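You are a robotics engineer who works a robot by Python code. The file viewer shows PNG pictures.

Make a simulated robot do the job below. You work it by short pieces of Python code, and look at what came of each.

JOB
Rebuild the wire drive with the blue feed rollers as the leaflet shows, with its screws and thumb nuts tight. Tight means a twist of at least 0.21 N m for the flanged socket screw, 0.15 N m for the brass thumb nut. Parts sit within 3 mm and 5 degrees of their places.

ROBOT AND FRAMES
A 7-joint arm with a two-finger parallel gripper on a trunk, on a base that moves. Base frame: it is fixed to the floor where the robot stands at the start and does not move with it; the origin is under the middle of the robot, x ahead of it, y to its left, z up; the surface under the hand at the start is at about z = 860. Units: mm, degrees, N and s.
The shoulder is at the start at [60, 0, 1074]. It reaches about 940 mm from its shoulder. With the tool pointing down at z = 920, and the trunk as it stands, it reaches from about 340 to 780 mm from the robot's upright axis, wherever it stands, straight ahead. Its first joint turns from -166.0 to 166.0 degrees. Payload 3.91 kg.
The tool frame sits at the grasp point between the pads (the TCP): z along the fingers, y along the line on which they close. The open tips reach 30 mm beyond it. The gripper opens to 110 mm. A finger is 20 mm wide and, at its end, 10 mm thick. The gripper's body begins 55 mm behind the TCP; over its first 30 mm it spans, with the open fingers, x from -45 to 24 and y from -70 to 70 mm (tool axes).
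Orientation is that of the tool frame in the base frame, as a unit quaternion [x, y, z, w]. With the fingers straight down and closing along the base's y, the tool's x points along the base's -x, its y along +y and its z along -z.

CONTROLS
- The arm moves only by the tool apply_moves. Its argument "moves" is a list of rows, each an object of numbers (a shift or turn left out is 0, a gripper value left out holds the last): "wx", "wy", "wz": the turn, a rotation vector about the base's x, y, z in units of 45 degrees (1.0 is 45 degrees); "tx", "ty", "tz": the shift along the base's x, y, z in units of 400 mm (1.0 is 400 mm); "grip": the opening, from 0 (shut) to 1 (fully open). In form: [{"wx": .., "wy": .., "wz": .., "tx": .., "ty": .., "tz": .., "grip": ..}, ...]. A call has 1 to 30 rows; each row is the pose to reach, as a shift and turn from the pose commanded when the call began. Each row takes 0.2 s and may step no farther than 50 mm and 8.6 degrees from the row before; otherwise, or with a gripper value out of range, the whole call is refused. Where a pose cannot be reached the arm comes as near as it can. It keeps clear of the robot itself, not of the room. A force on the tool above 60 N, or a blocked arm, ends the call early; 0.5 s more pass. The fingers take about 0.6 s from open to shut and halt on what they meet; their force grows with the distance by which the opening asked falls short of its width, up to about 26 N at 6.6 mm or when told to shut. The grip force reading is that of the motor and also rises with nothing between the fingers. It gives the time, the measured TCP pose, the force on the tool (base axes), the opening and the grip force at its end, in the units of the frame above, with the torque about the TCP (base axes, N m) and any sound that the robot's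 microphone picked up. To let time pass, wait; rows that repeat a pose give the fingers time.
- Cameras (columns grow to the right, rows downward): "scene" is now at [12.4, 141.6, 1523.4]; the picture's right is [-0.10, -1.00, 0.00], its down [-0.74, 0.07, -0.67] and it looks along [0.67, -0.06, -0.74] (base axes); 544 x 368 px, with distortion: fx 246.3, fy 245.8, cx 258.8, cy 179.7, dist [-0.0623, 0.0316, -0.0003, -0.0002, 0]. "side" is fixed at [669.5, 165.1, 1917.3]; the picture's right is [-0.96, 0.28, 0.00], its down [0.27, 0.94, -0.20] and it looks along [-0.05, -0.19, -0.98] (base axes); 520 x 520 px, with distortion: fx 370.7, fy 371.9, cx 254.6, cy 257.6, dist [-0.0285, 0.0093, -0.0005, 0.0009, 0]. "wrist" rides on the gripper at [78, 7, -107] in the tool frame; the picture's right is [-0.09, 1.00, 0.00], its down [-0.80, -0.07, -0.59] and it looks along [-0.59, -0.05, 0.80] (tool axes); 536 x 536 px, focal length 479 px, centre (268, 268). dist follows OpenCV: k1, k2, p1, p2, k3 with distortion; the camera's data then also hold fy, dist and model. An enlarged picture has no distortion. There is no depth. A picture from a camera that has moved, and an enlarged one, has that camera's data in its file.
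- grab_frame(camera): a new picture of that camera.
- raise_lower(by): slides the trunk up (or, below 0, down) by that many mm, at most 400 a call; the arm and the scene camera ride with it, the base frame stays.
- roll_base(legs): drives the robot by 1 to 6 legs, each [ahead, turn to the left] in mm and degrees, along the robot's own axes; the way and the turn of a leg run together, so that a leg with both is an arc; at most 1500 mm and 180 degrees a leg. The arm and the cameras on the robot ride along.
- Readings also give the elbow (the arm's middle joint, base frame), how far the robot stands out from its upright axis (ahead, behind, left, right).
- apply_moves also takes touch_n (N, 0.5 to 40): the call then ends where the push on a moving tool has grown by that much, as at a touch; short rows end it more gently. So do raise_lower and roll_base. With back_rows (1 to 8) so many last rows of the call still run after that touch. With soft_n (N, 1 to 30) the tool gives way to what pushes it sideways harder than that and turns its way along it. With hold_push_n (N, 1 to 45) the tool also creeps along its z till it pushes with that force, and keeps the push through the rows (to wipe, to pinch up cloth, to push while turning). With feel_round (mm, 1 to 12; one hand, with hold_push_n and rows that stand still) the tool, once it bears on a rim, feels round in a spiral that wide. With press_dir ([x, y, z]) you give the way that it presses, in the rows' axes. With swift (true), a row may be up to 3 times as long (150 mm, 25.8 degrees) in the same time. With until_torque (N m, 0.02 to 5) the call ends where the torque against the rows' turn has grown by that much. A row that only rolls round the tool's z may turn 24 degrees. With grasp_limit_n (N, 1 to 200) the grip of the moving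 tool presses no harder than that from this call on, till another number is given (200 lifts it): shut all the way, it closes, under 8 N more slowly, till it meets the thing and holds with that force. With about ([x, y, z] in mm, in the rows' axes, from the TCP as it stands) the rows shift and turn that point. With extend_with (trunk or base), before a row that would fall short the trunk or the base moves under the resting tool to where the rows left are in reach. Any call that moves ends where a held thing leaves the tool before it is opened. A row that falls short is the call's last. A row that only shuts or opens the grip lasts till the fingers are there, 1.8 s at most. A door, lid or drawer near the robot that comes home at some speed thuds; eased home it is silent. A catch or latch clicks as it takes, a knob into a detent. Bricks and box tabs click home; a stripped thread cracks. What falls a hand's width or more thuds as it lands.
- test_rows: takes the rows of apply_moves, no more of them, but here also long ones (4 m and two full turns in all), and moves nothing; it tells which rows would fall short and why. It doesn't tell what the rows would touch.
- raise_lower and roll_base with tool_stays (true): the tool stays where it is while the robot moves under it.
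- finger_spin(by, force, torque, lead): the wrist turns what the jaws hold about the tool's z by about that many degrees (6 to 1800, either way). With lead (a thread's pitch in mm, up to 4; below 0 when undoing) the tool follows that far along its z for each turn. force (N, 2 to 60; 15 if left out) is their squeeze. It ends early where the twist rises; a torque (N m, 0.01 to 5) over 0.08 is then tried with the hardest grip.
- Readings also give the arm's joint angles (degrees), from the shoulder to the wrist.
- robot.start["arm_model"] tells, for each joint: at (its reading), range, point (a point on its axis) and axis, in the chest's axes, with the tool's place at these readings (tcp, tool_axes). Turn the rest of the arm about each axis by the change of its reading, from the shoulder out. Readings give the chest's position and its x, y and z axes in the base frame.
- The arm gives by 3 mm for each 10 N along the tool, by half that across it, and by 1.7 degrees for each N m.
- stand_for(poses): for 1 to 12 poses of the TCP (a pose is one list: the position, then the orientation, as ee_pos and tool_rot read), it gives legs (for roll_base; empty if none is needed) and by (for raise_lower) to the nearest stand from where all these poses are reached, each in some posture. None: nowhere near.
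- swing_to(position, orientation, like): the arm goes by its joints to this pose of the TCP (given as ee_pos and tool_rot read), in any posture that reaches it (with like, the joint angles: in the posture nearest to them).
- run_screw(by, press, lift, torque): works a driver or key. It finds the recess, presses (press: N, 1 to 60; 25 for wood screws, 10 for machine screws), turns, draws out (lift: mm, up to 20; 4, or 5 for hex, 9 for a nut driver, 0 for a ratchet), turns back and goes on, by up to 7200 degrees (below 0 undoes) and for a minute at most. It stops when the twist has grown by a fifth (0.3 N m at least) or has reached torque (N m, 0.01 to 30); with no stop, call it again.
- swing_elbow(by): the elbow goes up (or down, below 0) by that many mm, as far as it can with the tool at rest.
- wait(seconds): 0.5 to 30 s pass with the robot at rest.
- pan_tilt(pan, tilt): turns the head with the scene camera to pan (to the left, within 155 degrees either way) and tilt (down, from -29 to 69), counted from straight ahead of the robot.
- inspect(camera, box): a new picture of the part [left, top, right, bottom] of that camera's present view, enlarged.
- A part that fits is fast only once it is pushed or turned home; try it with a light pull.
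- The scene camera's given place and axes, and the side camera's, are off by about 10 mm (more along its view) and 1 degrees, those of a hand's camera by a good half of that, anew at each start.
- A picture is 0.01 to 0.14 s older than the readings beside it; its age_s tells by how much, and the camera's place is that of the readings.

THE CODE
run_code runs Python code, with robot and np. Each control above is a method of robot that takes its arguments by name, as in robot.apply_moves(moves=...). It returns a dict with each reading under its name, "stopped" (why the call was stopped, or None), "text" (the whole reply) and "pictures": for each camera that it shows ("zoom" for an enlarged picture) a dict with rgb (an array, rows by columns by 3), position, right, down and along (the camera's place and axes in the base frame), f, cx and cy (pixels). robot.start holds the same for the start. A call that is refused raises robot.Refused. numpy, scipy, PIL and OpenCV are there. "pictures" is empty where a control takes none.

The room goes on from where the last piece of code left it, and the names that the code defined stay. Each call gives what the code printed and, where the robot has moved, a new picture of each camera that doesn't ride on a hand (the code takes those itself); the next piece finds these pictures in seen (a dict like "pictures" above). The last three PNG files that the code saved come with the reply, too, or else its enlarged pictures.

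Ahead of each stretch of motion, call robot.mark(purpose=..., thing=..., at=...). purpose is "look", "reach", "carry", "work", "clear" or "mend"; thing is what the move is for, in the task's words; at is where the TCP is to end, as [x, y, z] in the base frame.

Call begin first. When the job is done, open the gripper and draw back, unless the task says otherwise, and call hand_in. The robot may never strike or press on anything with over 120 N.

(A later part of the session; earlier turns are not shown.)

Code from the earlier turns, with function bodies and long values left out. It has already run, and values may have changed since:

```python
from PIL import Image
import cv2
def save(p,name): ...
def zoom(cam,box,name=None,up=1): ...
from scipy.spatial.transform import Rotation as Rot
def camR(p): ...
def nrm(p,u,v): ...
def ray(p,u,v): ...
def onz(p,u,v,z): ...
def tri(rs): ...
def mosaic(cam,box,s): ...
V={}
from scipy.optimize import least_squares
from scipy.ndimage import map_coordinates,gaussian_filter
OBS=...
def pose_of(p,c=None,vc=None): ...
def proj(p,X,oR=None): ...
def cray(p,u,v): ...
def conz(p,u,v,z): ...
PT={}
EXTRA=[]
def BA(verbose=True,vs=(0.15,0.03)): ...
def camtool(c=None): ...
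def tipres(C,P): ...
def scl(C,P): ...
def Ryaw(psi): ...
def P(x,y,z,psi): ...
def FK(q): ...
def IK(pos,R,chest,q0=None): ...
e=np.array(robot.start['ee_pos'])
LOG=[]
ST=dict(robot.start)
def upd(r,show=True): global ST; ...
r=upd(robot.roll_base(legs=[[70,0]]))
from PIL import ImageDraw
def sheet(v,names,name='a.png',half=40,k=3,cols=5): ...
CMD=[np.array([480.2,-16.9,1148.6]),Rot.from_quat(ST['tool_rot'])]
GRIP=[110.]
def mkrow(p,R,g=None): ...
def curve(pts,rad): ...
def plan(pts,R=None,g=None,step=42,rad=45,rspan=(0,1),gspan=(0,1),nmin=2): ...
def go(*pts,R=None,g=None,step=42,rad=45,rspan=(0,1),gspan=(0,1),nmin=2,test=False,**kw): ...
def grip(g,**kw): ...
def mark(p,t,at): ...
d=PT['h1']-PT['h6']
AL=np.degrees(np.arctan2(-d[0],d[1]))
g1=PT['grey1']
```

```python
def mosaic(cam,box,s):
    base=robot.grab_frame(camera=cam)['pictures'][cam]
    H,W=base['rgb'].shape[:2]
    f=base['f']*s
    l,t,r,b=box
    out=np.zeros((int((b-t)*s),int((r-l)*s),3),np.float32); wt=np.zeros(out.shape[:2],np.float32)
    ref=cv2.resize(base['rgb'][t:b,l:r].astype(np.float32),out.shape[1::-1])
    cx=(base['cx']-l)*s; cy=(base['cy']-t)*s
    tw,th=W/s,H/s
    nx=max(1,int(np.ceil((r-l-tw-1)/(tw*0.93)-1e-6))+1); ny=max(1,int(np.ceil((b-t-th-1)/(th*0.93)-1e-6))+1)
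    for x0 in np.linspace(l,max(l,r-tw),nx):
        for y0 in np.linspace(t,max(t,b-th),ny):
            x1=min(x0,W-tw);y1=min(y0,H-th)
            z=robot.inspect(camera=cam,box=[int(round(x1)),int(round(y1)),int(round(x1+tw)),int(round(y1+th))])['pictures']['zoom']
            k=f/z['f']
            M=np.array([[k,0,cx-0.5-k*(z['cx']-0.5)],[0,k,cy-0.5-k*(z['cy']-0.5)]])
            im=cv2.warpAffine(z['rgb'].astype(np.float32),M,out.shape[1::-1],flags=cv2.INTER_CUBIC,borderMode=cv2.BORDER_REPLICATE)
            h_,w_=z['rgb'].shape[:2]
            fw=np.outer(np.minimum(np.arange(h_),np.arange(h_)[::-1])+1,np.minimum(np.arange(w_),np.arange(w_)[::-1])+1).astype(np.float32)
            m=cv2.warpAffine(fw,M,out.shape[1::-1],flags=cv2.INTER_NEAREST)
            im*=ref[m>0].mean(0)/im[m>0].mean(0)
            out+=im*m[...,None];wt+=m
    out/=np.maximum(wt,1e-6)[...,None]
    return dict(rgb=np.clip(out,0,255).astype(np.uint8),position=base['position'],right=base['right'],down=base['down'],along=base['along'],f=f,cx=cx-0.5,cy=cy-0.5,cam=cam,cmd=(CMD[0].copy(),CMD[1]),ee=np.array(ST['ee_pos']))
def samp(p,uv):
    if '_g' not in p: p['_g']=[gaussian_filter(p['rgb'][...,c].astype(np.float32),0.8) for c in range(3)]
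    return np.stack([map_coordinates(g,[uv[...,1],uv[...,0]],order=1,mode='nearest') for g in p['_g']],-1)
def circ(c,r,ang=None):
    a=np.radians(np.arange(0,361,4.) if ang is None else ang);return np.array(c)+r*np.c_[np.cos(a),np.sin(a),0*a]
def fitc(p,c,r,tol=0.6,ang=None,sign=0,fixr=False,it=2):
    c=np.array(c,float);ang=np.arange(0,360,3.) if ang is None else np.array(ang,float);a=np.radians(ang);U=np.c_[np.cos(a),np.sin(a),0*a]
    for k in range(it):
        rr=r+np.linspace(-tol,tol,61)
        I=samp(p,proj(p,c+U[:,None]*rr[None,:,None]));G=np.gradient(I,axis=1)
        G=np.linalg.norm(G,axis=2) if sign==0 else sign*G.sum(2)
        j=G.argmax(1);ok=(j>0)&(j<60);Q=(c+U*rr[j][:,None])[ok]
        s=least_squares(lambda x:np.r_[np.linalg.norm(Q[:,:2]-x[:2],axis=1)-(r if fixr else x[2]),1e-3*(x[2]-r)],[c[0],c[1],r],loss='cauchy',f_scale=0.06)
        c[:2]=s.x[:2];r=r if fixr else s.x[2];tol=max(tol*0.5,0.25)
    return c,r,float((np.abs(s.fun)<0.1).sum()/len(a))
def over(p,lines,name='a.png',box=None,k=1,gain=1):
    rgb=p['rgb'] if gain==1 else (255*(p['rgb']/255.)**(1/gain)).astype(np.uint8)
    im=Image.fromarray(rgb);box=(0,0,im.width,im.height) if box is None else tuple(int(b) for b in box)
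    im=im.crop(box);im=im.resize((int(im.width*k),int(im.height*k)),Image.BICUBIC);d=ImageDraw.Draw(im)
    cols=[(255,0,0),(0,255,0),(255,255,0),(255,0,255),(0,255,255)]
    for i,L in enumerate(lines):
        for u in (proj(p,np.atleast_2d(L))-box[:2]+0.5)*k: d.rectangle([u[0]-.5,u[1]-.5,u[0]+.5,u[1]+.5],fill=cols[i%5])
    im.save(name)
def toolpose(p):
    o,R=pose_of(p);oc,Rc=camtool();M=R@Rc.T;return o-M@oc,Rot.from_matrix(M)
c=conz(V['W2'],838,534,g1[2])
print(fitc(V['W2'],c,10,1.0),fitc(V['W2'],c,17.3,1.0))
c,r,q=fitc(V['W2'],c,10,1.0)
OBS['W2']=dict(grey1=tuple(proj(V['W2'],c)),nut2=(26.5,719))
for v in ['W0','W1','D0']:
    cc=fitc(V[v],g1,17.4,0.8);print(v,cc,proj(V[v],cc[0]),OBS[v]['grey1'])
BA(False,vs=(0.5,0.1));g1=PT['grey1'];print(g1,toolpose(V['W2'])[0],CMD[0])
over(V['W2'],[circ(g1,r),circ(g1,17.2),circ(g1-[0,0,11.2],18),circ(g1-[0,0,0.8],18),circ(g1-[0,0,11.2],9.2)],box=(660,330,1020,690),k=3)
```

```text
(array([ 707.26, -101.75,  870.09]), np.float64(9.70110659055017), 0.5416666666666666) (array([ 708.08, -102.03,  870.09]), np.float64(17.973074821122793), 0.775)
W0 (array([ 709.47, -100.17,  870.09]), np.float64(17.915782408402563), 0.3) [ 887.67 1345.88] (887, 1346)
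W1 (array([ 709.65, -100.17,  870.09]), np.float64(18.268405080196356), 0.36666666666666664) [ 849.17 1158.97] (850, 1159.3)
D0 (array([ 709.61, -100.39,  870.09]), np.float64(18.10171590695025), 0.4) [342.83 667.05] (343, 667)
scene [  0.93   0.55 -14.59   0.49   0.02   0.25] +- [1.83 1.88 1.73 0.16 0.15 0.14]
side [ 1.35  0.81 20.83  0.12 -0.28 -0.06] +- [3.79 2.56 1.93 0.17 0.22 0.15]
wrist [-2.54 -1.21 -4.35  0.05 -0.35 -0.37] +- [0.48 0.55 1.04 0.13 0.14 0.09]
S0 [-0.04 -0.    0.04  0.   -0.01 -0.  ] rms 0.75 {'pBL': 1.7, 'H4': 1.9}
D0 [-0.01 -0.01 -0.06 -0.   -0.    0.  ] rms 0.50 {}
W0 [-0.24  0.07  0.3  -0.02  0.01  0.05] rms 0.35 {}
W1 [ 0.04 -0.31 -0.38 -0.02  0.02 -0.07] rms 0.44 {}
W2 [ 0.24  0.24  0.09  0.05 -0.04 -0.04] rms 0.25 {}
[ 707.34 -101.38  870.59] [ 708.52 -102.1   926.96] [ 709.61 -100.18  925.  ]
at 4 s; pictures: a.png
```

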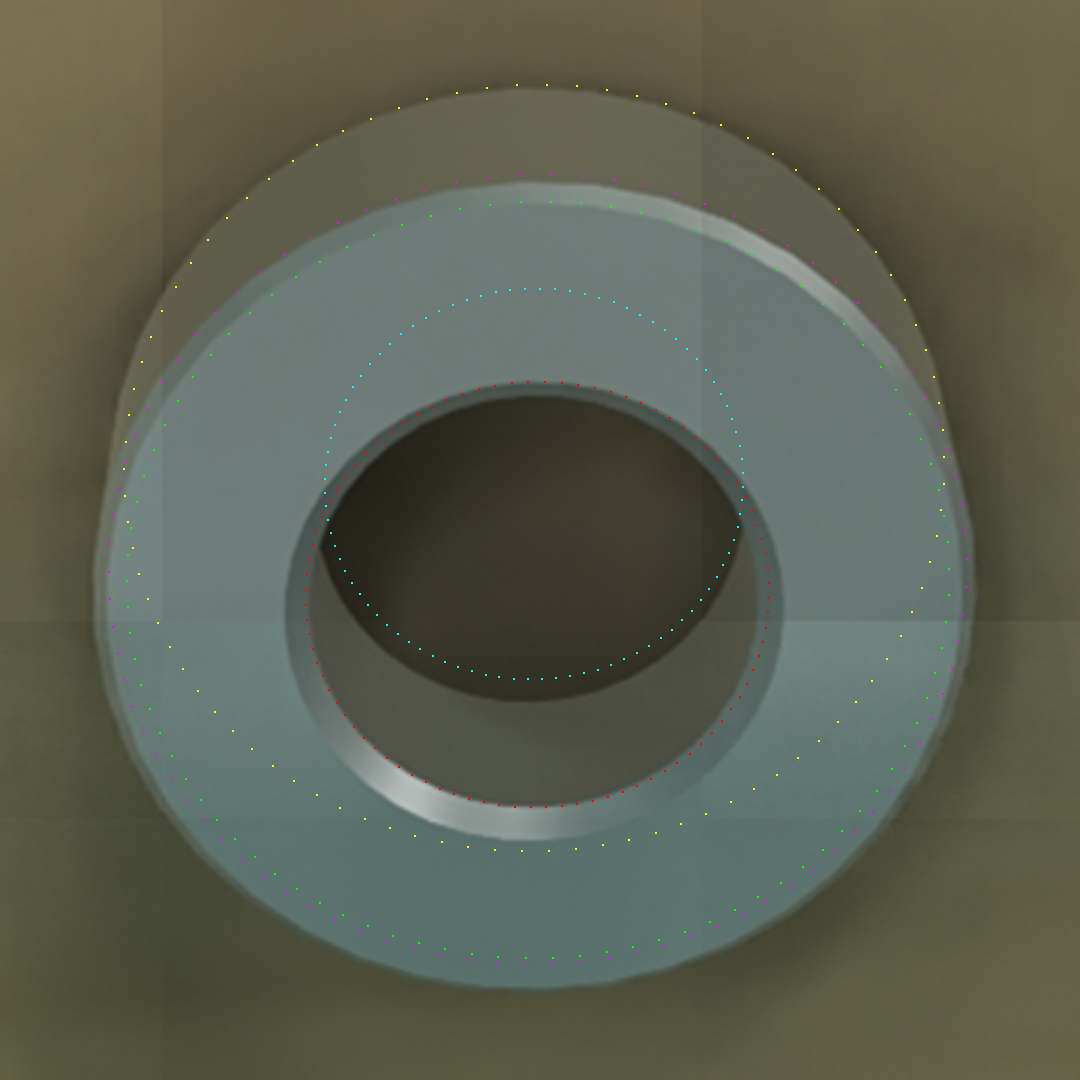

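```python
pc0=np.array([77.8,6.8,-107.2])
Rs=[Rot.from_matrix(Rot.from_quat(q).as_matrix().T@camR(V[v])) for v,q in [('W0',robot.start['tool_rot']),('W1',LOG[0]['tool_rot']),('W2',LOG[1]['tool_rot'])]]
print([np.degrees((r*Rs[0].inv()).as_rotvec()) for r in Rs]);Rc0=Rot.concatenate(Rs).mean().as_matrix()
c=g1+[0.7,-0.2,0]
a=fitc(V['W2'],c,10.45,0.4);b=fitc(V['W2'],c,17.95,0.4);print(a,b)
OBS['W2']['grey1']=tuple(proj(V['W2'],(a[0]+b[0])/2))
TIPS2=np.array([(600,588),(627,730),(1071,551),(1065,700)],float)
BA(False,vs=(0.7,0.1));g1=PT['grey1'];tp=toolpose(V['W2']);print(g1,tp[0],CMD[0])
for v in ['W0','W1','W2','D0','S0']: print(v,fitc(V[v],g1,18,0.4),fitc(V[v],g1,10.45,0.4))
for uv in TIPS2: print(tp[1].inv().apply(conz(V['W2'],*uv,tp[0][2]-29.7)-tp[0]))
print(np.linalg.norm(PT['pBL']-PT['pBR']),np.linalg.norm(PT['RL']-PT['RR']),[np.linalg.norm(PT[a]-PT[b]) for a,b in [('h1','h2'),('h3','h4'),('h5','h6'),('bL','bR'),('pFL','pBL')]])
print({n:round(PT[n][2],1) for n in PT})
over(V['W2'],[circ(g1,10.45),circ(g1,17.95),circ(g1-[0,0,10.2],18.7),circ(g1-[0,0,0.8],18.7),circ(g1-[0,0,10.2],9.6)],box=(660,330,1020,690),k=2.5)
```

```text
[array([0., 0., 0.]), array([ 0.02,  0.07, -0.16]), array([ 0.12, -0.02, -0.19])]
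(array([ 708.11, -101.67,  870.59]), np.float64(10.477680594208339), 0.975) (array([ 708.12, -101.66,  870.59]), np.float64(17.925143943882052), 0.95)
scene [  0.34   0.94 -14.26   0.56   0.04   0.36] +- [1.99 2.03 1.97 0.17 0.16 0.14]
side [-1.   -0.18 19.78  0.04 -0.25  0.07] +- [3.88 2.63 2.25 0.17 0.23 0.15]
wrist [-2.73 -0.94 -3.41 -0.   -0.34 -0.27] +- [0.5  0.57 1.03 0.14 0.15 0.09]
S0 [-0.07  0.    0.07  0.   -0.01 -0.01] rms 0.75 {'pBL': 1.6, 'H4': 2.0, 'sFL': 1.6}
D0 [ 0.   -0.03 -0.11 -0.   -0.   -0.  ] rms 0.50 {}
W0 [-0.31  0.16  0.32  0.    0.    0.02] rms 0.35 {}
W1 [ 0.1  -0.46 -0.41  0.    0.   -0.11] rms 0.36 {}
W2 [ 0.27  0.3   0.13 -0.01 -0.01  0.06] rms 0.16 {}
[ 709.37 -101.95  869.29] [ 709.43 -102.32  926.4 ] [ 709.61 -100.18  925.  ]
W0 (array([ 709.73, -102.17,  869.29]), np.float64(18.358693717244147), 0.4) (array([ 709.99, -102.2 ,  869.29]), np.float64(10.518831186911548), 0.13333333333333333)
W1 (array([ 709.37, -101.94,  869.29]), np.float64(18.2861542385026), 0.375) (array([ 710.12, -102.23,  869.29]), np.float64(10.432833767626528), 0.5333333333333333)
W2 (array([ 709.4 , -101.95,  869.29]), np.float64(18.014692289914716), 0.9416666666666667) (array([ 709.38, -101.96,  869.29]), np.float64(10.529725162169804), 0.9666666666666667)
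D0 (array([ 709.26, -102.01,  869.29]), np.float64(18.127603075586546), 0.43333333333333335) (array([ 709.31, -102.3 ,  869.29]), np.float64(10.360537283339857), 0.425)
S0 (array([ 709.52, -101.8 ,  869.29]), np.float64(17.912313493602092), 0.20833333333333334) (array([ 709.48, -102.24,  869.29]), np.float64(10.263629357166726), 0.125)
[  9.37 -25.23  29.65]
[ -9.12 -25.28  29.62]
[ 9.41 25.51 29.78]
[-9.34 25.23 29.75]
199.9522376380632 72.2082423471734 [np.float64(12.026272258185296), np.float64(19.999056623531825), np.float64(15.911332991882363), np.float64(71.9672543714784), np.float64(115.63206331813595)]
{'H1': np.float64(871.1), 'H2': np.float64(871.1), 'H3': np.float64(871.1), 'H4': np.float64(871.1), 'RL': np.float64(952.3), 'RR': np.float64(952.3), 'bL': np.float64(864.6), 'bR': np.float64(864.6), 'blueL': np.float64(869.9), 'boltB': np.float64(868.9), 'boltF': np.float64(868.9), 'grey1': np.float64(869.3), 'h1': np.float64(930.6), 'h2': np.float64(930.6), 'h3': np.float64(930.6), 'h4': np.float64(930.6), 'h5': np.float64(930.6), 'h6': np.float64(930.6), 'kBL': np.float64(879.1), 'kBR': np.float64(879.2), 'kFL': np.float64(879.1), 'kFR': np.float64(879.1), 'leaf': np.float64(863.8), 'nut2': np.float64(881.9), 'nutL': np.float64(881.9), 'pBL': np.float64(930.5), 'pBR': np.float64(930.5), 'pFL': np.float64(930.5), 'pFR': np.float64(930.6), 'red1': np.float64(869.9), 'sFL': np.float64(957.7), 'sFR': np.float64(957.6), 'grey2': np.float64(868.5), 'blue2': np.float64(870.0), 'red2': np.float64(868.5)}
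at 4 s; pictures: a.png
```

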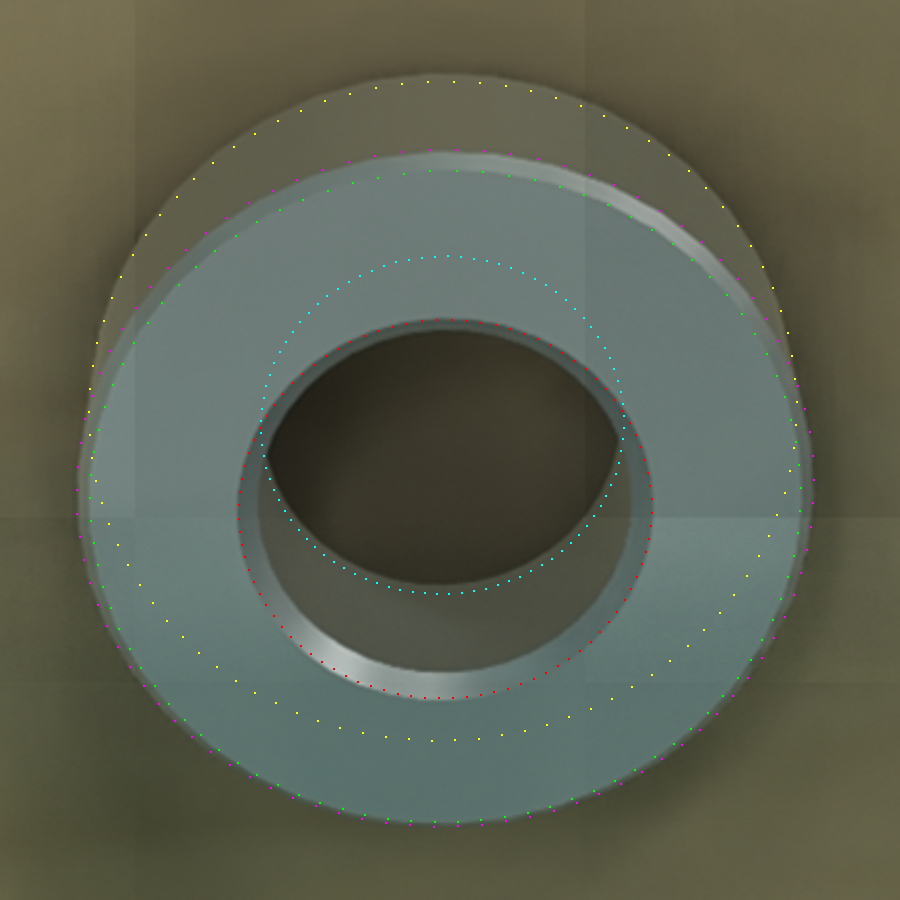

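```python
CMD[0]=tp[0].copy()
go([g1[0],g1[1],890.5],step=20)
grip(0)
def snap(name,box=(134,100,402,368),s=2):
    V[name]=mosaic('wrist',list(box),s);return V[name]
p=snap('G1',(190,130,368,308),3);print(toolpose(p)[0])
def toolview(p):
    # the same picture, posed in a frame fixed to the tool (x ahead, y left, z up at yaw 0; origin TCP)
    oc,Rc=camtool(np.zeros(6));F=np.diag([-1.,1,-1]);M=F@Rc
    return dict(rgb=p['rgb'],f=p['f'],cx=p['cx'],cy=p['cy'],cam='wrist',position=F@oc,right=M[:,0],down=M[:,1],along=M[:,2])
def ring3d(p,c,r,tol=0.7,**kw):
    a,ra,q=fitc(p,c,r,tol,**kw);o=pose_of(p)[0];return o+(a-o)*r/ra,q
T=toolview(p)
print(ring3d(T,[0,0,-21],10.5,0.5),ring3d(T,[0,0,-21],17.97,0.5))
over(T,[circ([0,0,-21],10.5),circ([0,0,-21],17.97)],k=1.6)
```

```text
t 5.0 pos [708.2, -101.5, 889.3] yaw,ry,rx [-6.07  0.1   0.23] F [-0.5, 1.1, 0.1] T [-0.01, -0.04, 0.0] w 50.0 gf 0.0 stop None {"joints allow a turn about the tool's z of": [210.0, -200.0]}
t 6.0 pos [708.2, -101.4, 889.2] yaw,ry,rx [-6.07  0.12 -0.11] F [-0.5, -0.1, -0.2] T [-0.04, -0.01, 0.0] w 35.9 gf 25.9 stop None {'mean force': [-0.14, 0.17, 0.16], "joints allow a turn about the tool's z of": [210.0, -200.0]}
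[708.29 -99.5  889.74]
(array([  1.44,  -0.11, -23.79]), 0.38333333333333336) (array([  0.25,   0.07, -20.83]), 0.5)
at 6 s; pictures: scene, side, a.png
```

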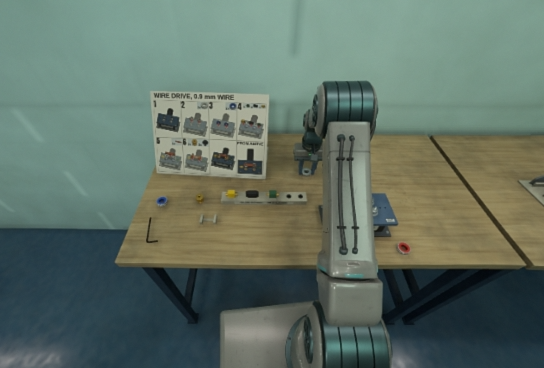

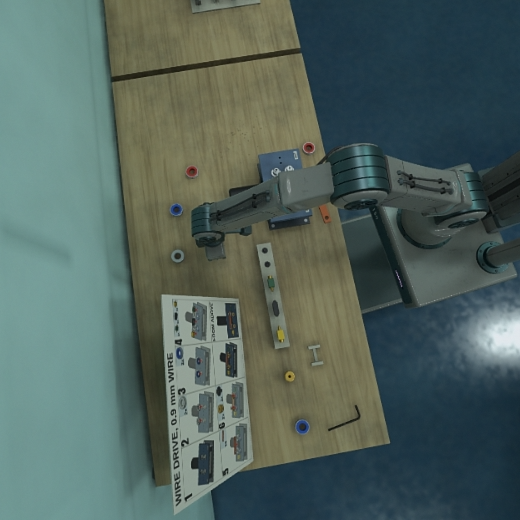

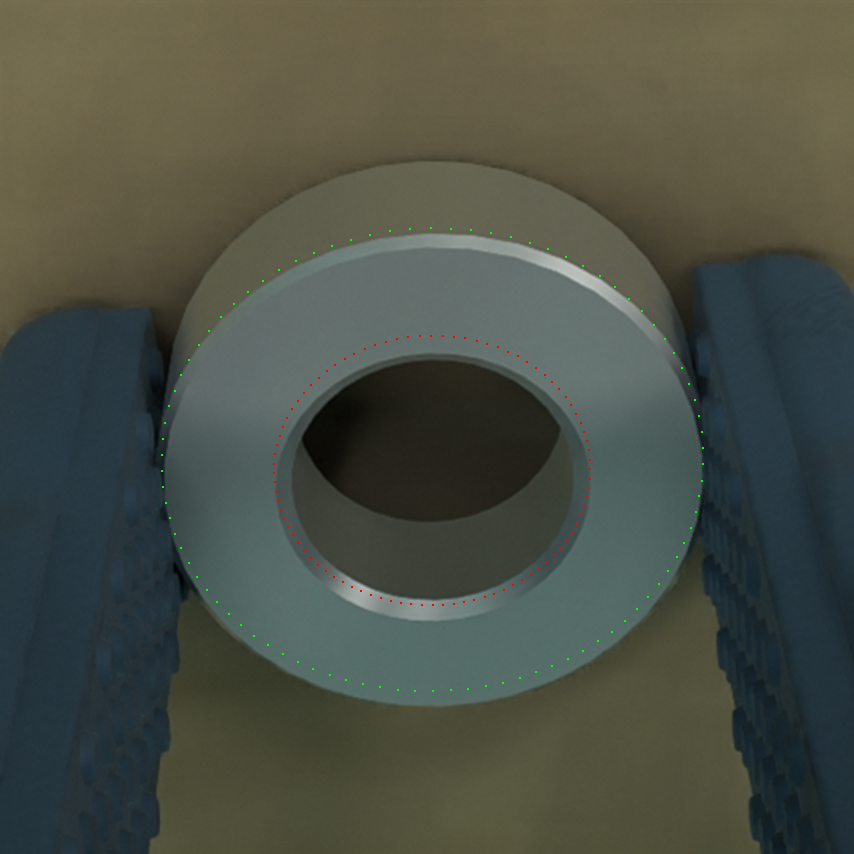

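```python
print(ring3d(T,[1.3,0,-21],10.5,0.5),ring3d(T,[1.3,0,-21],17.97,0.5))
t=PT['RR']
mark('carry','grey roller',[t[0],t[1],966])
go([g1[0],g1[1],1008],[t[0]+20,t[1]+12,1008],[t[0],t[1],998],rad=70)
p=snap('W3',(0,0,536,357),3);save(p,'a.png');print(toolpose(p)[0],CMD[0])
sheet('W3',list(PT),'b.png')
```

```text
(array([  1.26,  -0.02, -20.89]), 1.0) (array([  1.35,  -0.03, -21.  ]), 0.9416666666666667)
t 8.8 pos [496.8, -239.6, 995.5] yaw,ry,rx [-5.96  0.   -0.  ] F [0.2, -0.3, -0.7] T [0.0, 0.03, 0.01] w 35.9 gf 26.2 stop None {"joints allow a turn about the tool's z of": [250.0, -200.0]}
[ 496.6  -240.19  995.67] [ 495.64 -242.73  998.  ]
at 9 s; pictures: scene, side, a.png, b.png
```

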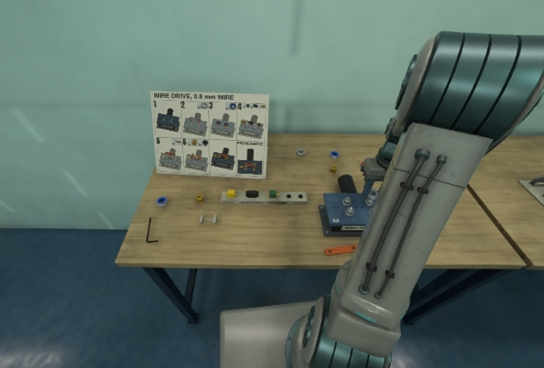

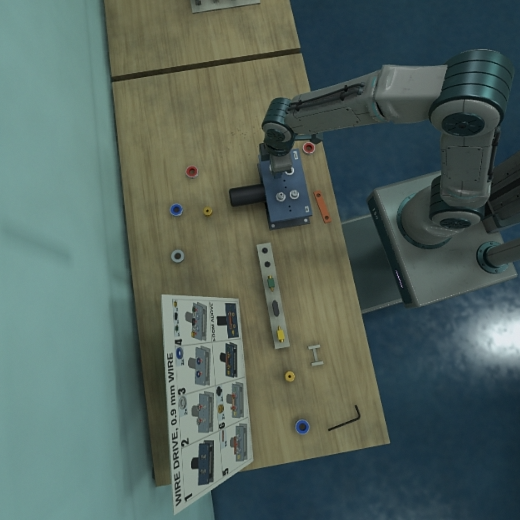

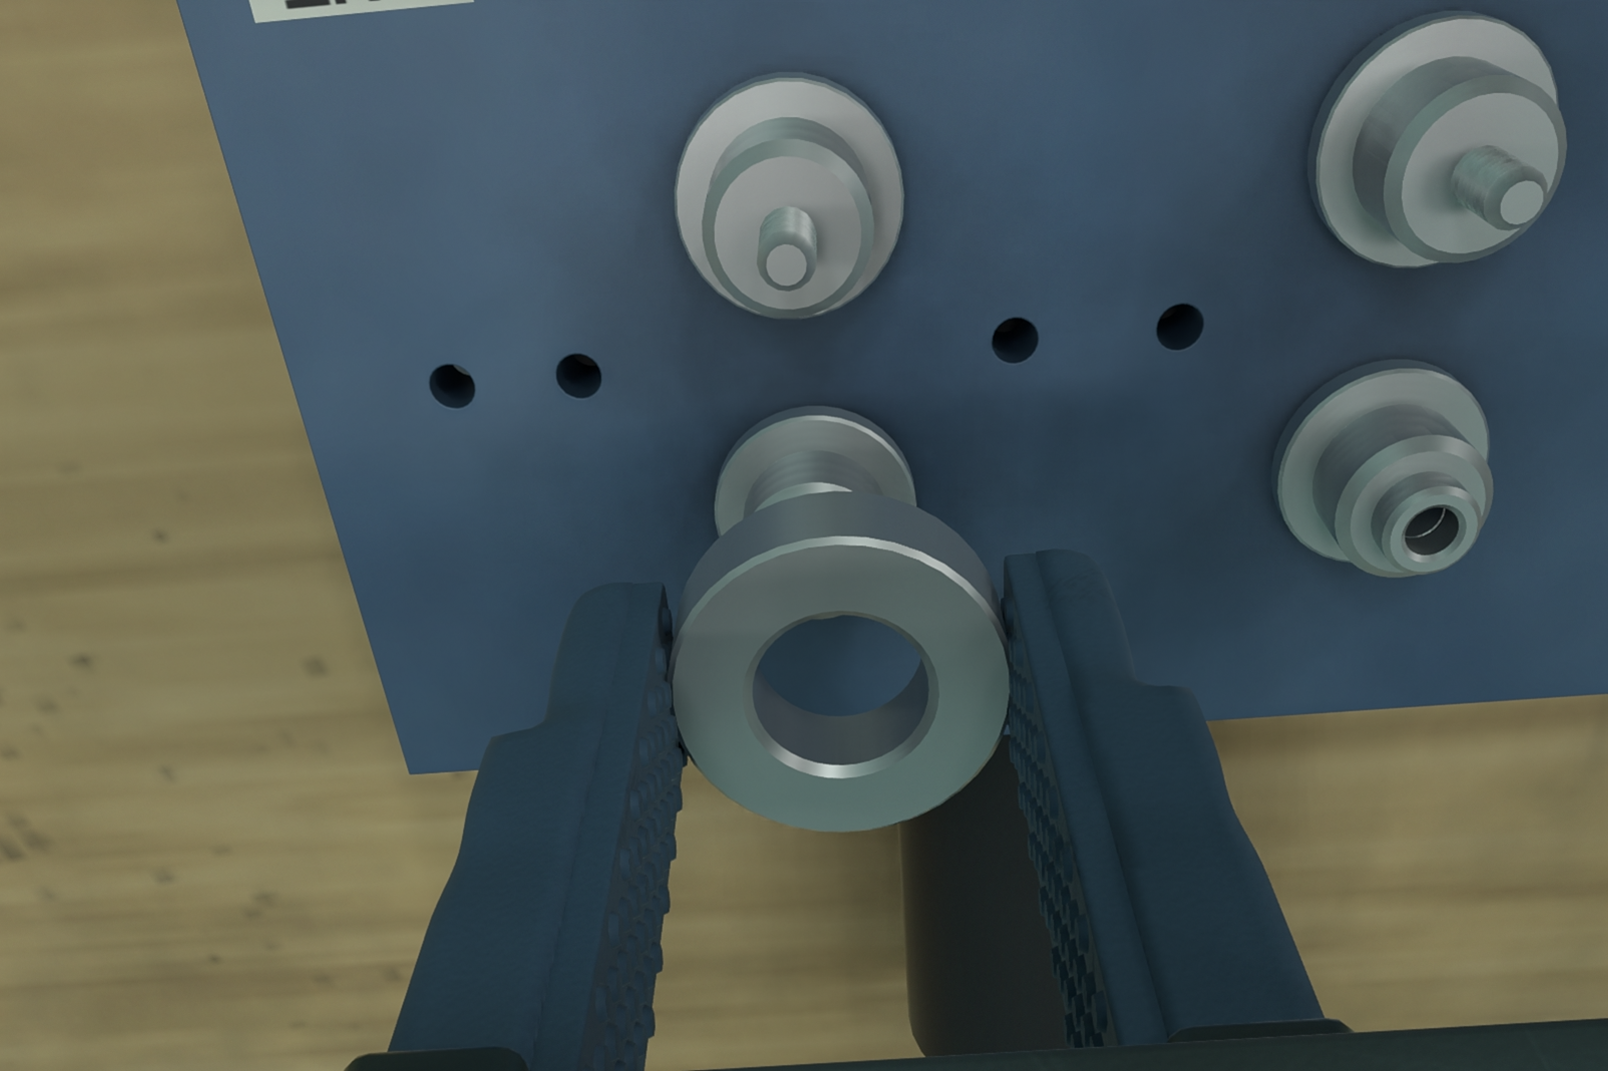

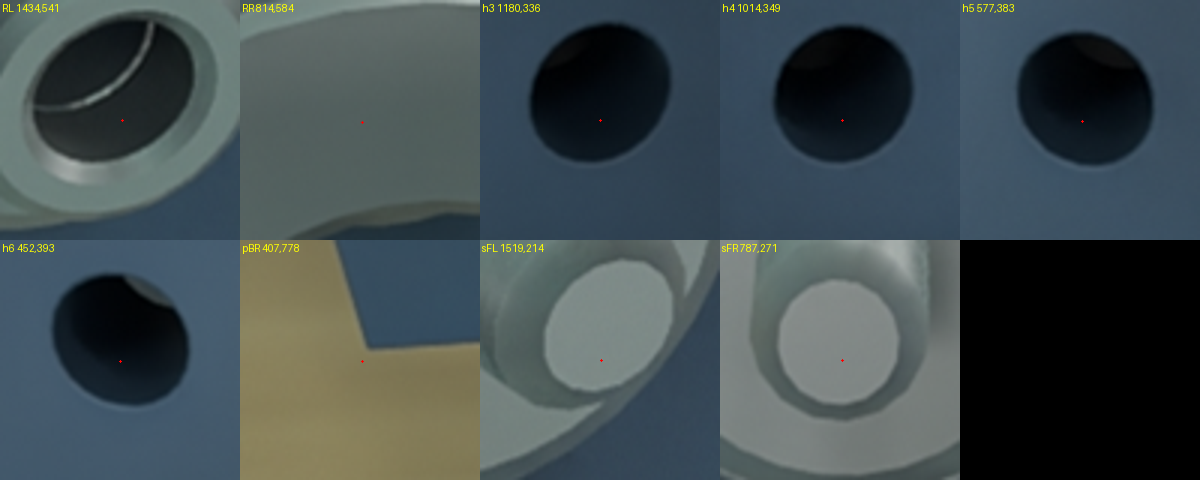

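```python
RAD=dict(h1=2.75,h2=2.75,h3=2.75,h4=2.75,h5=2.75,h6=2.75,sFL=2.0,sFR=2.0,RL=3.8,RR=3.8)
def addobs(v,guess,tol=0.4):
    OBS.setdefault(v,{})
    for n,uv in guess.items():
        if n in RAD:
            c,r,q=fitc(V[v],conz(V[v],*uv,PT[n][2]),RAD[n],tol);u=proj(V[v],c);print(v,n,u,round(r,2),round(q,2))
            if q>0.5: uv=tuple(u)
        OBS[v][n]=uv
addobs('W3',dict(h3=(1180,326.5),h4=(1015,340),h5=(578.5,375.7),h6=(452,386),pBR=(409,774.3),sFL=(1521.3,202.3),sFR=(786,264.7),RL=(1433.3,533)))
addobs('W1',{n:OBS['W1'][n] for n in OBS['W1'] if n in RAD});addobs('W0',{n:OBS['W0'][n] for n in OBS['W0'] if n in RAD})
def scl(C,P): return np.array([(np.linalg.norm(P['pBL']-P['pBR'])-200)/0.4,(np.linalg.norm(P['sFL']-P['sFR'])-72)/0.15])
EXTRA[:]=[tipres,scl]
BA(False,vs=(0.7,0.1))
d=PT['h1']-PT['h6'];AL=np.degrees(np.arctan2(-d[0],d[1]));DO=(PT['h3']+PT['h4'])/2;DR=Rot.from_euler('z',AL,degrees=True);print(AL,DO)
for n in ['h1','h2','h3','h4','h5','h6','sFL','sFR','RL','RR','pBL','pBR','pFL','pFR']: print(n,DR.inv().apply(PT[n]-DO))
def Dw(l): return DO+DR.apply(l)
print(toolpose(p)[0])
L=[]
for sx in (-19,19):
  for sy in (-36,36):
    L+=[circ(Dw([sx,sy,0]),13),circ(Dw([sx,sy,2]),12.6),circ(Dw([sx,sy,2]),9.2),circ(Dw([sx,sy,16]),7.7),circ(Dw([sx,sy,22]),5)]
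over(p,L,box=(650,0,1608,620),k=1.6)
```

```text
W3 h3 [1179.4   326.72] 2.79 1.01
W3 h4 [1014.62  340.14] 2.79 1.01
W3 h5 [578.37 375.67] 2.79 0.99
W3 h6 [451.89 386.02] 2.79 0.93
W3 sFL [1521.3   202.23] 2.0 1.01
W3 sFR [785.92 264.82] 2.01 1.01
W3 RL [1433.44  533.79] 3.63 0.78
W1 RL [188.28 538.99] 3.65 0.79
W1 h1 [459.27 386.89] 2.79 0.93
W1 h2 [387.91 385.13] 2.77 0.93
W1 h3 [ 54.36 376.96] 2.79 0.85
W1 sFL [111.6  308.41] 2.03 0.93
W0 h1 [559.19 752.8 ] 2.76 0.9
W0 h2 [495.7  751.25] 2.77 0.84
W0 h3 [199.65 744.54] 2.76 0.82
W0 h4 [ 93.8  742.17] 2.76 0.82
W0 sFL [264.53 721.55] 2.01 0.88
scene [  0.35   0.55 -14.87   0.51   0.02   0.35] +- [1.8  1.93 1.66 0.16 0.15 0.13]
side [-1.93 -0.91 19.22 -0.01 -0.19  0.06] +- [3.51 2.48 1.78 0.16 0.21 0.15]
wrist [-2.79 -0.92 -3.4   0.01 -0.33 -0.23] +- [0.43 0.56 1.03 0.14 0.12 0.08]
S0 [-0.07  0.    0.07  0.   -0.01 -0.01] rms 0.77 {'pBL': 1.6, 'H4': 2.0}
D0 [ 0.01 -0.04 -0.11 -0.   -0.   -0.  ] rms 0.49 {}
W0 [-0.5   0.19  0.29 -0.    0.02  0.04] rms 0.31 {}
W1 [-0.1  -0.43 -0.5   0.    0.01 -0.09] rms 0.37 {}
W2 [ 0.19  0.39 -0.1   0.   -0.    0.06] rms 0.20 {}
W3 [ 0.48 -0.12  0.33  0.02 -0.03 -0.08] rms 0.13 {}
-6.325098343955399 [ 480.71 -204.86  930.3 ]
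h1 [-0.04 78.12  0.01]
h2 [-0.04 66.09  0.01]
h3 [ 0.01  9.99 -0.01]
h4 [-0.01 -9.99  0.01]
h5 [ -0.04 -64.     0.01]
h6 [ -0.04 -79.99   0.  ]
sFL [-18.89  36.1   27.3 ]
sFR [-18.93 -35.88  27.27]
RL [19.11 36.04 21.89]
RR [ 18.88 -35.96  21.88]
pBL [ 57.8  100.    -0.02]
pBR [  57.87 -100.01   -0.  ]
pFL [-57.87 100.33  -0.03]
pFR [-57.86 -99.37   0.01]
[ 497.11 -240.39  996.03]
at 9 s; pictures: a.png
```

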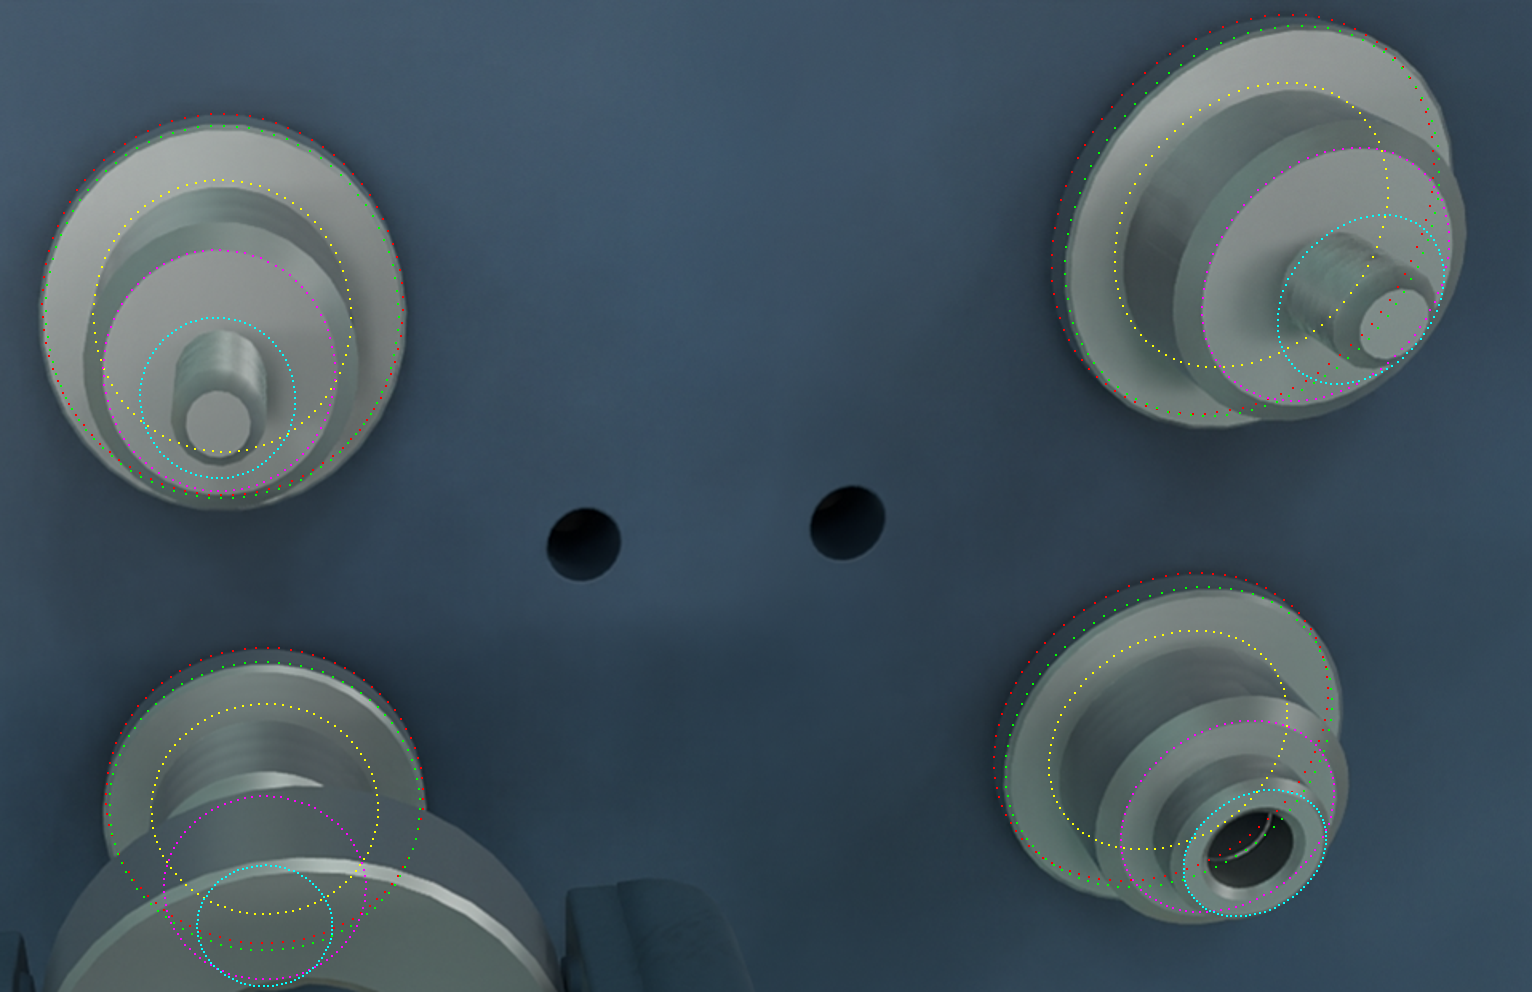

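```python
MOD={'h1':([0,78,0],2.79),'h2':([0,66,0],2.79),'h3':([0,10,0],2.79),'h4':([0,-10,0],2.79),'h5':([0,-64,0],2.79),'h6':([0,-80,0],2.79),
'sFL':([-18.95,36.05,27.3],2.0),'sFR':([-18.95,-35.95,27.3],2.0),'tFL':([-18.95,36.05,16],7.7),'tFR':([-18.95,-35.95,16],7.7),'tRL':([19,36,22],5.0),'tRR':([19,-36,22],5.0)}
def edges_c(c,r,ang=None):
    a=np.radians(np.arange(0,360,10.) if ang is None else np.array(ang,float));U=np.c_[np.cos(a),np.sin(a),0*a];return np.array(c)+r*U,U
def edges_l(a,b,n=30):
    a=np.array(a,float);b=np.array(b,float);t=np.linspace(0.04,0.96,n)[:,None];d=(b-a)/np.linalg.norm(b-a);return a+(b-a)*t,np.tile([d[1],-d[0],0],(n,1))
def cat(E): return np.vstack([e[0] for e in E]),np.vstack([e[1] for e in E])
def drive_edges(skip=()):
    E=[edges_c(Dw(c),r) for n,(c,r) in MOD.items() if n not in skip]
    C=[[57.87,100,0],[57.87,-100,0],[-57.87,-100,0],[-57.87,100,0]]
    E+=[edges_l(Dw(C[i]),Dw(C[(i+1)%4]),50) for i in range(4)]
    return cat(E)
def inside(p,u,m=6): return (u[...,0]>m)&(u[...,1]>m)&(u[...,0]<p['rgb'].shape[1]-m)&(u[...,1]<p['rgb'].shape[0]-m)
def escore(p,X,N):
    u1,u2=proj(p,X+0.15*N),proj(p,X-0.15*N);g=np.linalg.norm(samp(p,u1)-samp(p,u2),axis=-1)
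    return (np.minimum(g,30)*inside(p,u1)).sum(-1)
def findedges(p,X,N,tol,thr=6):
    s=np.linspace(-tol,tol,41);Y=X[:,None]+N[:,None]*s[None,:,None]
    G=np.linalg.norm(samp(p,proj(p,Y+0.08*N[:,None]))-samp(p,proj(p,Y-0.08*N[:,None])),axis=2);j=G.argmax(1)
    Q=X+N*s[j][:,None];u=proj(p,Q);ok=(j>0)&(j<40)&(G.max(1)>thr)&inside(p,u)
    return u,ok
def backz(p,u,z,oR=None):
    o,R=pose_of(p) if oR is None else oR
    d=np.c_[(u[:,0]-p['cx'])/p['f'],(u[:,1]-p['cy'])/p['f'],np.ones(len(u))]@R.T;return o+d*((z-o[2])/d[:,2])[:,None]
def locate(p,skip=(),E=None,rng=3.6):
    X,N=drive_edges(skip) if E is None else E
    p['vc']=np.zeros(6);g=np.arange(-rng,rng+.01,0.3)
    D=np.array([(a,b,c) for a in g for b in g for c in np.arange(-3,3.1,0.75)])
    sc=np.concatenate([escore(p,X[None]-D[i:i+500,None],N[None]) for i in range(0,len(D),500)]);p['vc'][:3]=D[sc.argmax()]
    for tol in (0.6,0.4,0.25):
        u,ok=findedges(p,X,N,tol)
        def f(v): return np.r_[((backz(p,u[ok],X[ok,2],pose_of(p,None,v))-X[ok])*N[ok]).sum(1)/0.08,v[:3]/2,v[3:]/0.15]
        s=least_squares(f,p['vc'],loss='cauchy');p['vc']=s.x
    tp=toolpose(p);print('locate vc',p['vc'],'inl',(np.abs(s.fun[:-6])<1.5).sum(),'/',inside(p,proj(p,X)).sum(),'tool',tp[0],(tp[1]*Ryaw(0).inv()).as_euler('zyx',degrees=True),'cmd',CMD[0])
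    return tp[0],tp[1]*Ryaw(0).inv()
pos,Y=locate(p,skip=['tRR'])
T=toolview(p);a=ring3d(T,[1.3,0,-21],10.5,0.5);b=ring3d(T,[1.3,0,-21],17.97,0.5);print(a,b)
held=(a[0]+b[0])/2
CMD[0]=pos.copy();tg=Dw([19,-36,15.7])-Y.apply(held);print(tg)
mark('carry','grey roller',tg)
go(tg+[0,0,22],step=20)
go(tg+[0,0,-1.5],step=4,touch_n=4)
p=snap('W4',(0,0,536,357),3);pos,Y=locate(p);T=toolview(p);a=ring3d(T,held,10.5,0.5);b=ring3d(T,held,17.97,0.5);print(a,b,DR.inv().apply(pos+Y.apply(b[0])-DO));over(p,[],k=0.6)
```

```text
locate vc [ 0.23 -0.32  0.31  0.06 -0.1  -0.04] inl 335 / 414 tool [ 497.02 -240.46  996.11] [-6.02 -0.01  0.1 ] cmd [ 495.64 -242.73  998.  ]
(array([  1.32,  -0.02, -20.99]), 1.0083333333333333) (array([  1.31,  -0.02, -20.86]), 0.825)
[ 494.31 -242.62  966.92]
t 9.6 pos [494.3, -241.9, 988.3] yaw,ry,rx [-6.07  0.   -0.  ] F [-0.2, -0.5, -0.6] T [-0.01, 0.0, 0.01] w 35.9 gf 26.4 stop None {"joints allow a turn about the tool's z of": [260.0, -200.0]}
t 11.4 pos [493.3, -242.2, 976.8] yaw,ry,rx [-6.07  0.   -0.  ] F [-0.4, 0.9, 0.2] T [0.0, -0.04, -0.01] w 35.9 gf 25.9 stop stopped in row 7: the force on the tool changed by as much as was asked; the commanded pose now lies on the row's line, as far along as the tool got {"joints allow a turn about the tool's z of": [260.0, -200.0], 'stopped in row 7': "the force on the tool changed by as much as was asked; the commanded pose now lies on the row's line, as far along as the tool got"}
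locate vc [-0.57  0.34 -0.13  0.08 -0.04 -0.01] inl 335 / 397 tool [ 493.33 -244.14  978.57] [-6.   -0.02  0.11] cmd [ 493.3 -242.2  976.8]
(array([  1.2 ,  -0.02, -20.82]), 0.9916666666666667) (array([  1.24,  -0.02, -20.81]), 0.7916666666666666) [ 18.11 -37.62  27.46]
at 11 s; pictures: scene, side, a.png
```

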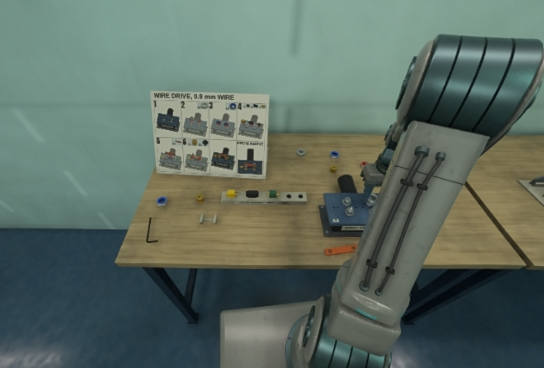

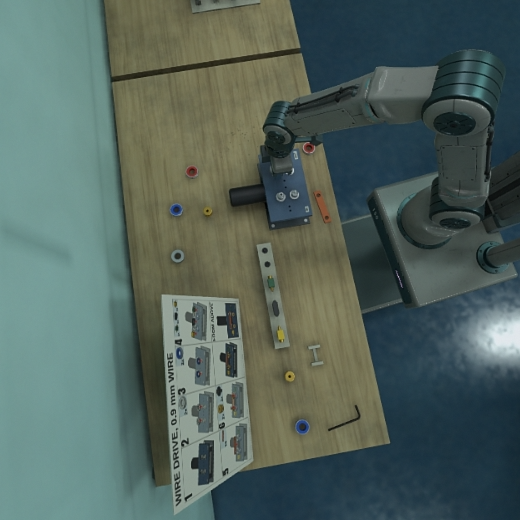

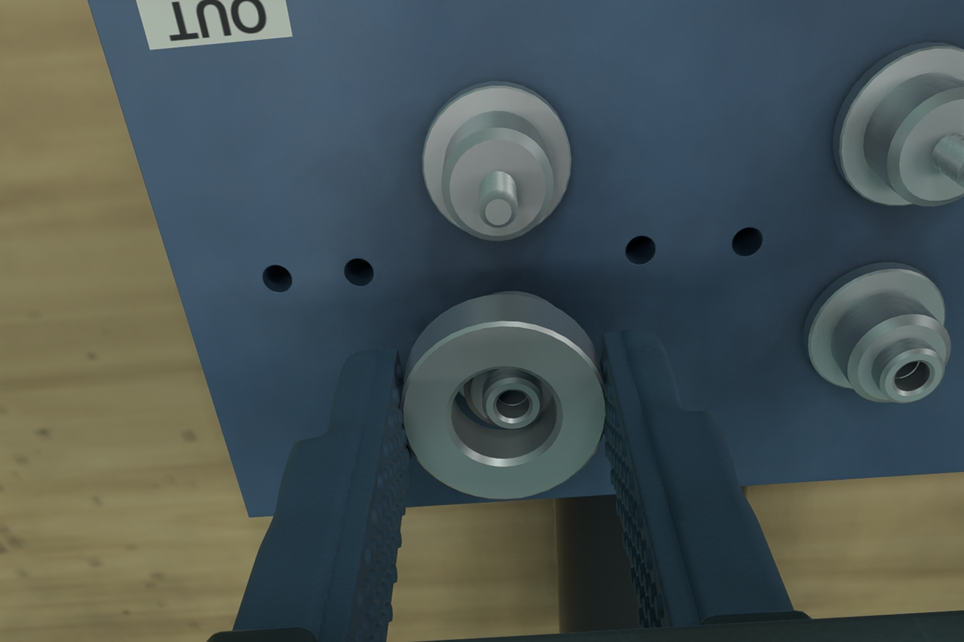

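```python
_upd=upd
def upd(r,show=True):
    _upd(r,False)
    if show:
        R=Rot.from_quat(ST['tool_rot']);rv=(R*Ryaw(0).inv()).as_euler('zyx',degrees=True)
        known={'stopped','text','t','ee_pos','tool_rot','wrist_force','ft_torque','width','gripper_force','joint angles','elbow','trunk travel left (down, up)','robot x, y, heading','stands out','chest position','chest axes','head pan, tilt','pictures',"joints allow a turn about the tool's z of"}
        print('t',ST['t'],'pos',ST['ee_pos'],'ypr',rv,'F',ST['wrist_force'],'T',ST['ft_torque'],'w',ST['width'],'gf',ST['gripper_force'],'| stop',r.get('stopped'),{k:v for k,v in r.items() if k not in known and not k.startswith('stopped in')})
    return r
held=(a[0]+b[0])/2
CMD[0]=pos.copy();tg=Dw([19,-36,15.7])-Y.apply(held);print(tg)
go([tg[0],tg[1],pos[2]],tg+[0,0,-1.5],step=3,rad=1,touch_n=6)
def check_ring(name,held,radii=(10.5,17.97),skip=(),k=0.6):
    p=snap(name,(0,0,536,357),3);pos,Y=locate(p,skip);T=toolview(p);rs=[ring3d(T,held,r,0.5) for r in radii];h=np.mean([r[0] for r in rs],0)
    print(rs,'in drive',DR.inv().apply(pos+Y.apply(h)-DO));over(T,[circ(h,r) for r in radii],k=k);return pos,Y,h
pos,Y,held=check_ring('W5',held)
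```

```text
[ 494.41 -242.63  966.81]
t 13.2 pos [494.1, -240.1, 965.8] ypr [-6.07  0.   -0.  ] F [-0.2, -0.8, 3.1] T [0.04, 0.03, 0.02] w 35.9 gf 26.1 | stop None {}
locate vc [-0.23 -0.13  1.13 -0.07 -0.08  0.01] inl 318 / 389 tool [ 494.83 -242.35  966.92] [-6.    0.    0.04] cmd [ 494.41 -242.63  965.31]
[(array([  1.29,  -0.03, -20.92]), 0.9416666666666667), (array([  1.32,  -0.04, -20.86]), 0.825)] in drive [ 19.47 -35.71  15.73]
at 13 s; pictures: scene, side, a.png
```

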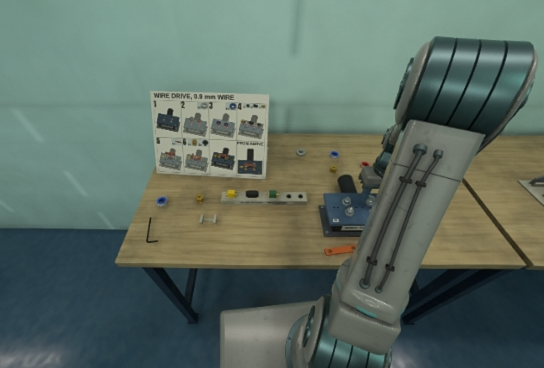

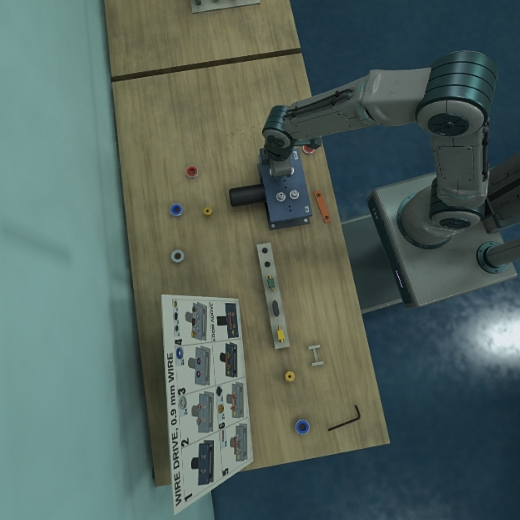

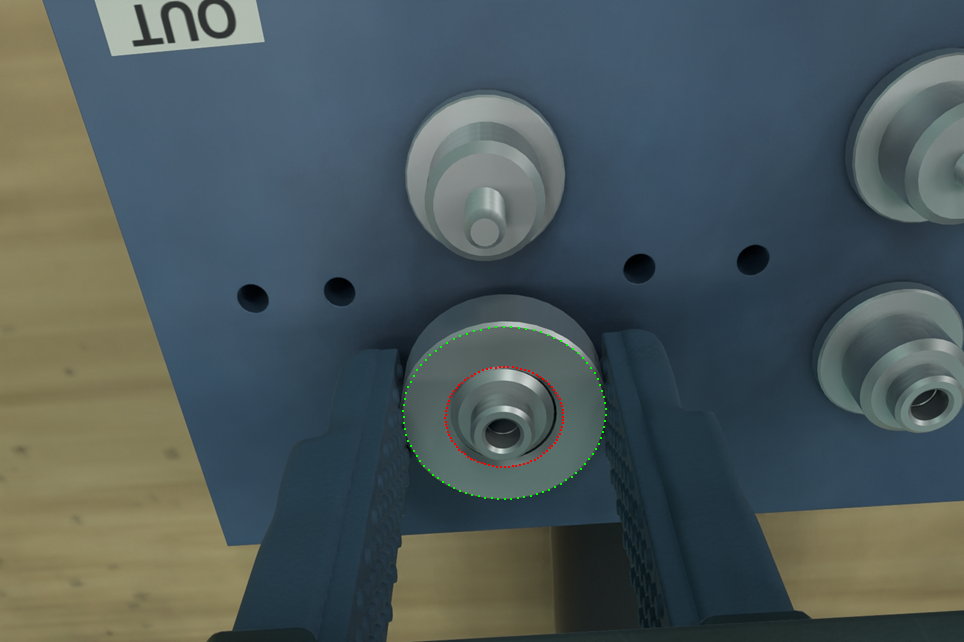

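```python
PT['grey2']=conz(V['D0'],*OBS['D0']['grey2'],PT['grey1'][2]);g2=PT['grey2'];print(g2,PT['grey1'])
c=CMD[0].copy()
mark('clear','grey roller',[c[0],c[1],1010]);grip(50)
mark('reach','second grey roller',[g2[0],g2[1],890])
go([c[0],c[1],1015],[g2[0]-40,g2[1]-17,1000],[g2[0],g2[1],965],[g2[0],g2[1],915],rad=40)
print(ST['joint angles'],ST['chest position'])
def findring(p,guess,radii,rng=6,zr=3):
    T=toolview(p);X,N=cat([edges_c(guess,r,np.arange(0,360,6)) for r in radii]);g=np.arange(-rng,rng+.01,0.3)
    D=np.array([(a,b,c) for a in g for b in g for c in np.arange(-zr,zr+.1,0.75)])
    sc=np.concatenate([escore(T,X[None]+D[i:i+1000,None],N[None]) for i in range(0,len(D),1000)]);c=np.array(guess)+D[sc.argmax()]
    rs=[ring3d(T,c,r,0.4) for r in radii];h=np.average([r[0] for r in rs],0,[r[1]**3*rr for r,rr in zip(rs,radii)]);print(rs);over(T,[circ(h,r) for r in radii]);return h
def Ynow(): return CMD[1]*Ryaw(0).inv()
p=snap('G2',(190,105,368,283),3)
h=findring(p,[0,0,g2[2]-915],(10.5,17.97));print(h)
```

```text
[ 824.9  -105.94  868.83] [ 709.35 -101.84  868.83]
t 14.2 pos [494.2, -240.0, 965.7] ypr [-5.96  0.   -0.  ] F [0.0, -0.5, -1.2] T [0.04, 0.02, -0.01] w 49.5 gf 0.1 | stop None {'mean force': [-0.12, -0.07, 0.4]}
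t 17.4 pos [824.5, -105.6, 913.0] ypr [-5.96  0.11  0.01] F [0.3, -0.1, -0.1] T [0.02, 0.01, 0.01] w 49.5 gf 0.1 | stop None {}
[7.1, 65.4, -4.1, 44.0, 4.0, 70.8, -4.1] [68.9, -0.9, 1074.7]
[(array([  0.78,   0.33, -43.33]), 1.0), (array([  0.89,   0.33, -43.45]), 0.975)]
[  0.85   0.33 -43.4 ]
at 17 s; pictures: scene, side, a.png
```

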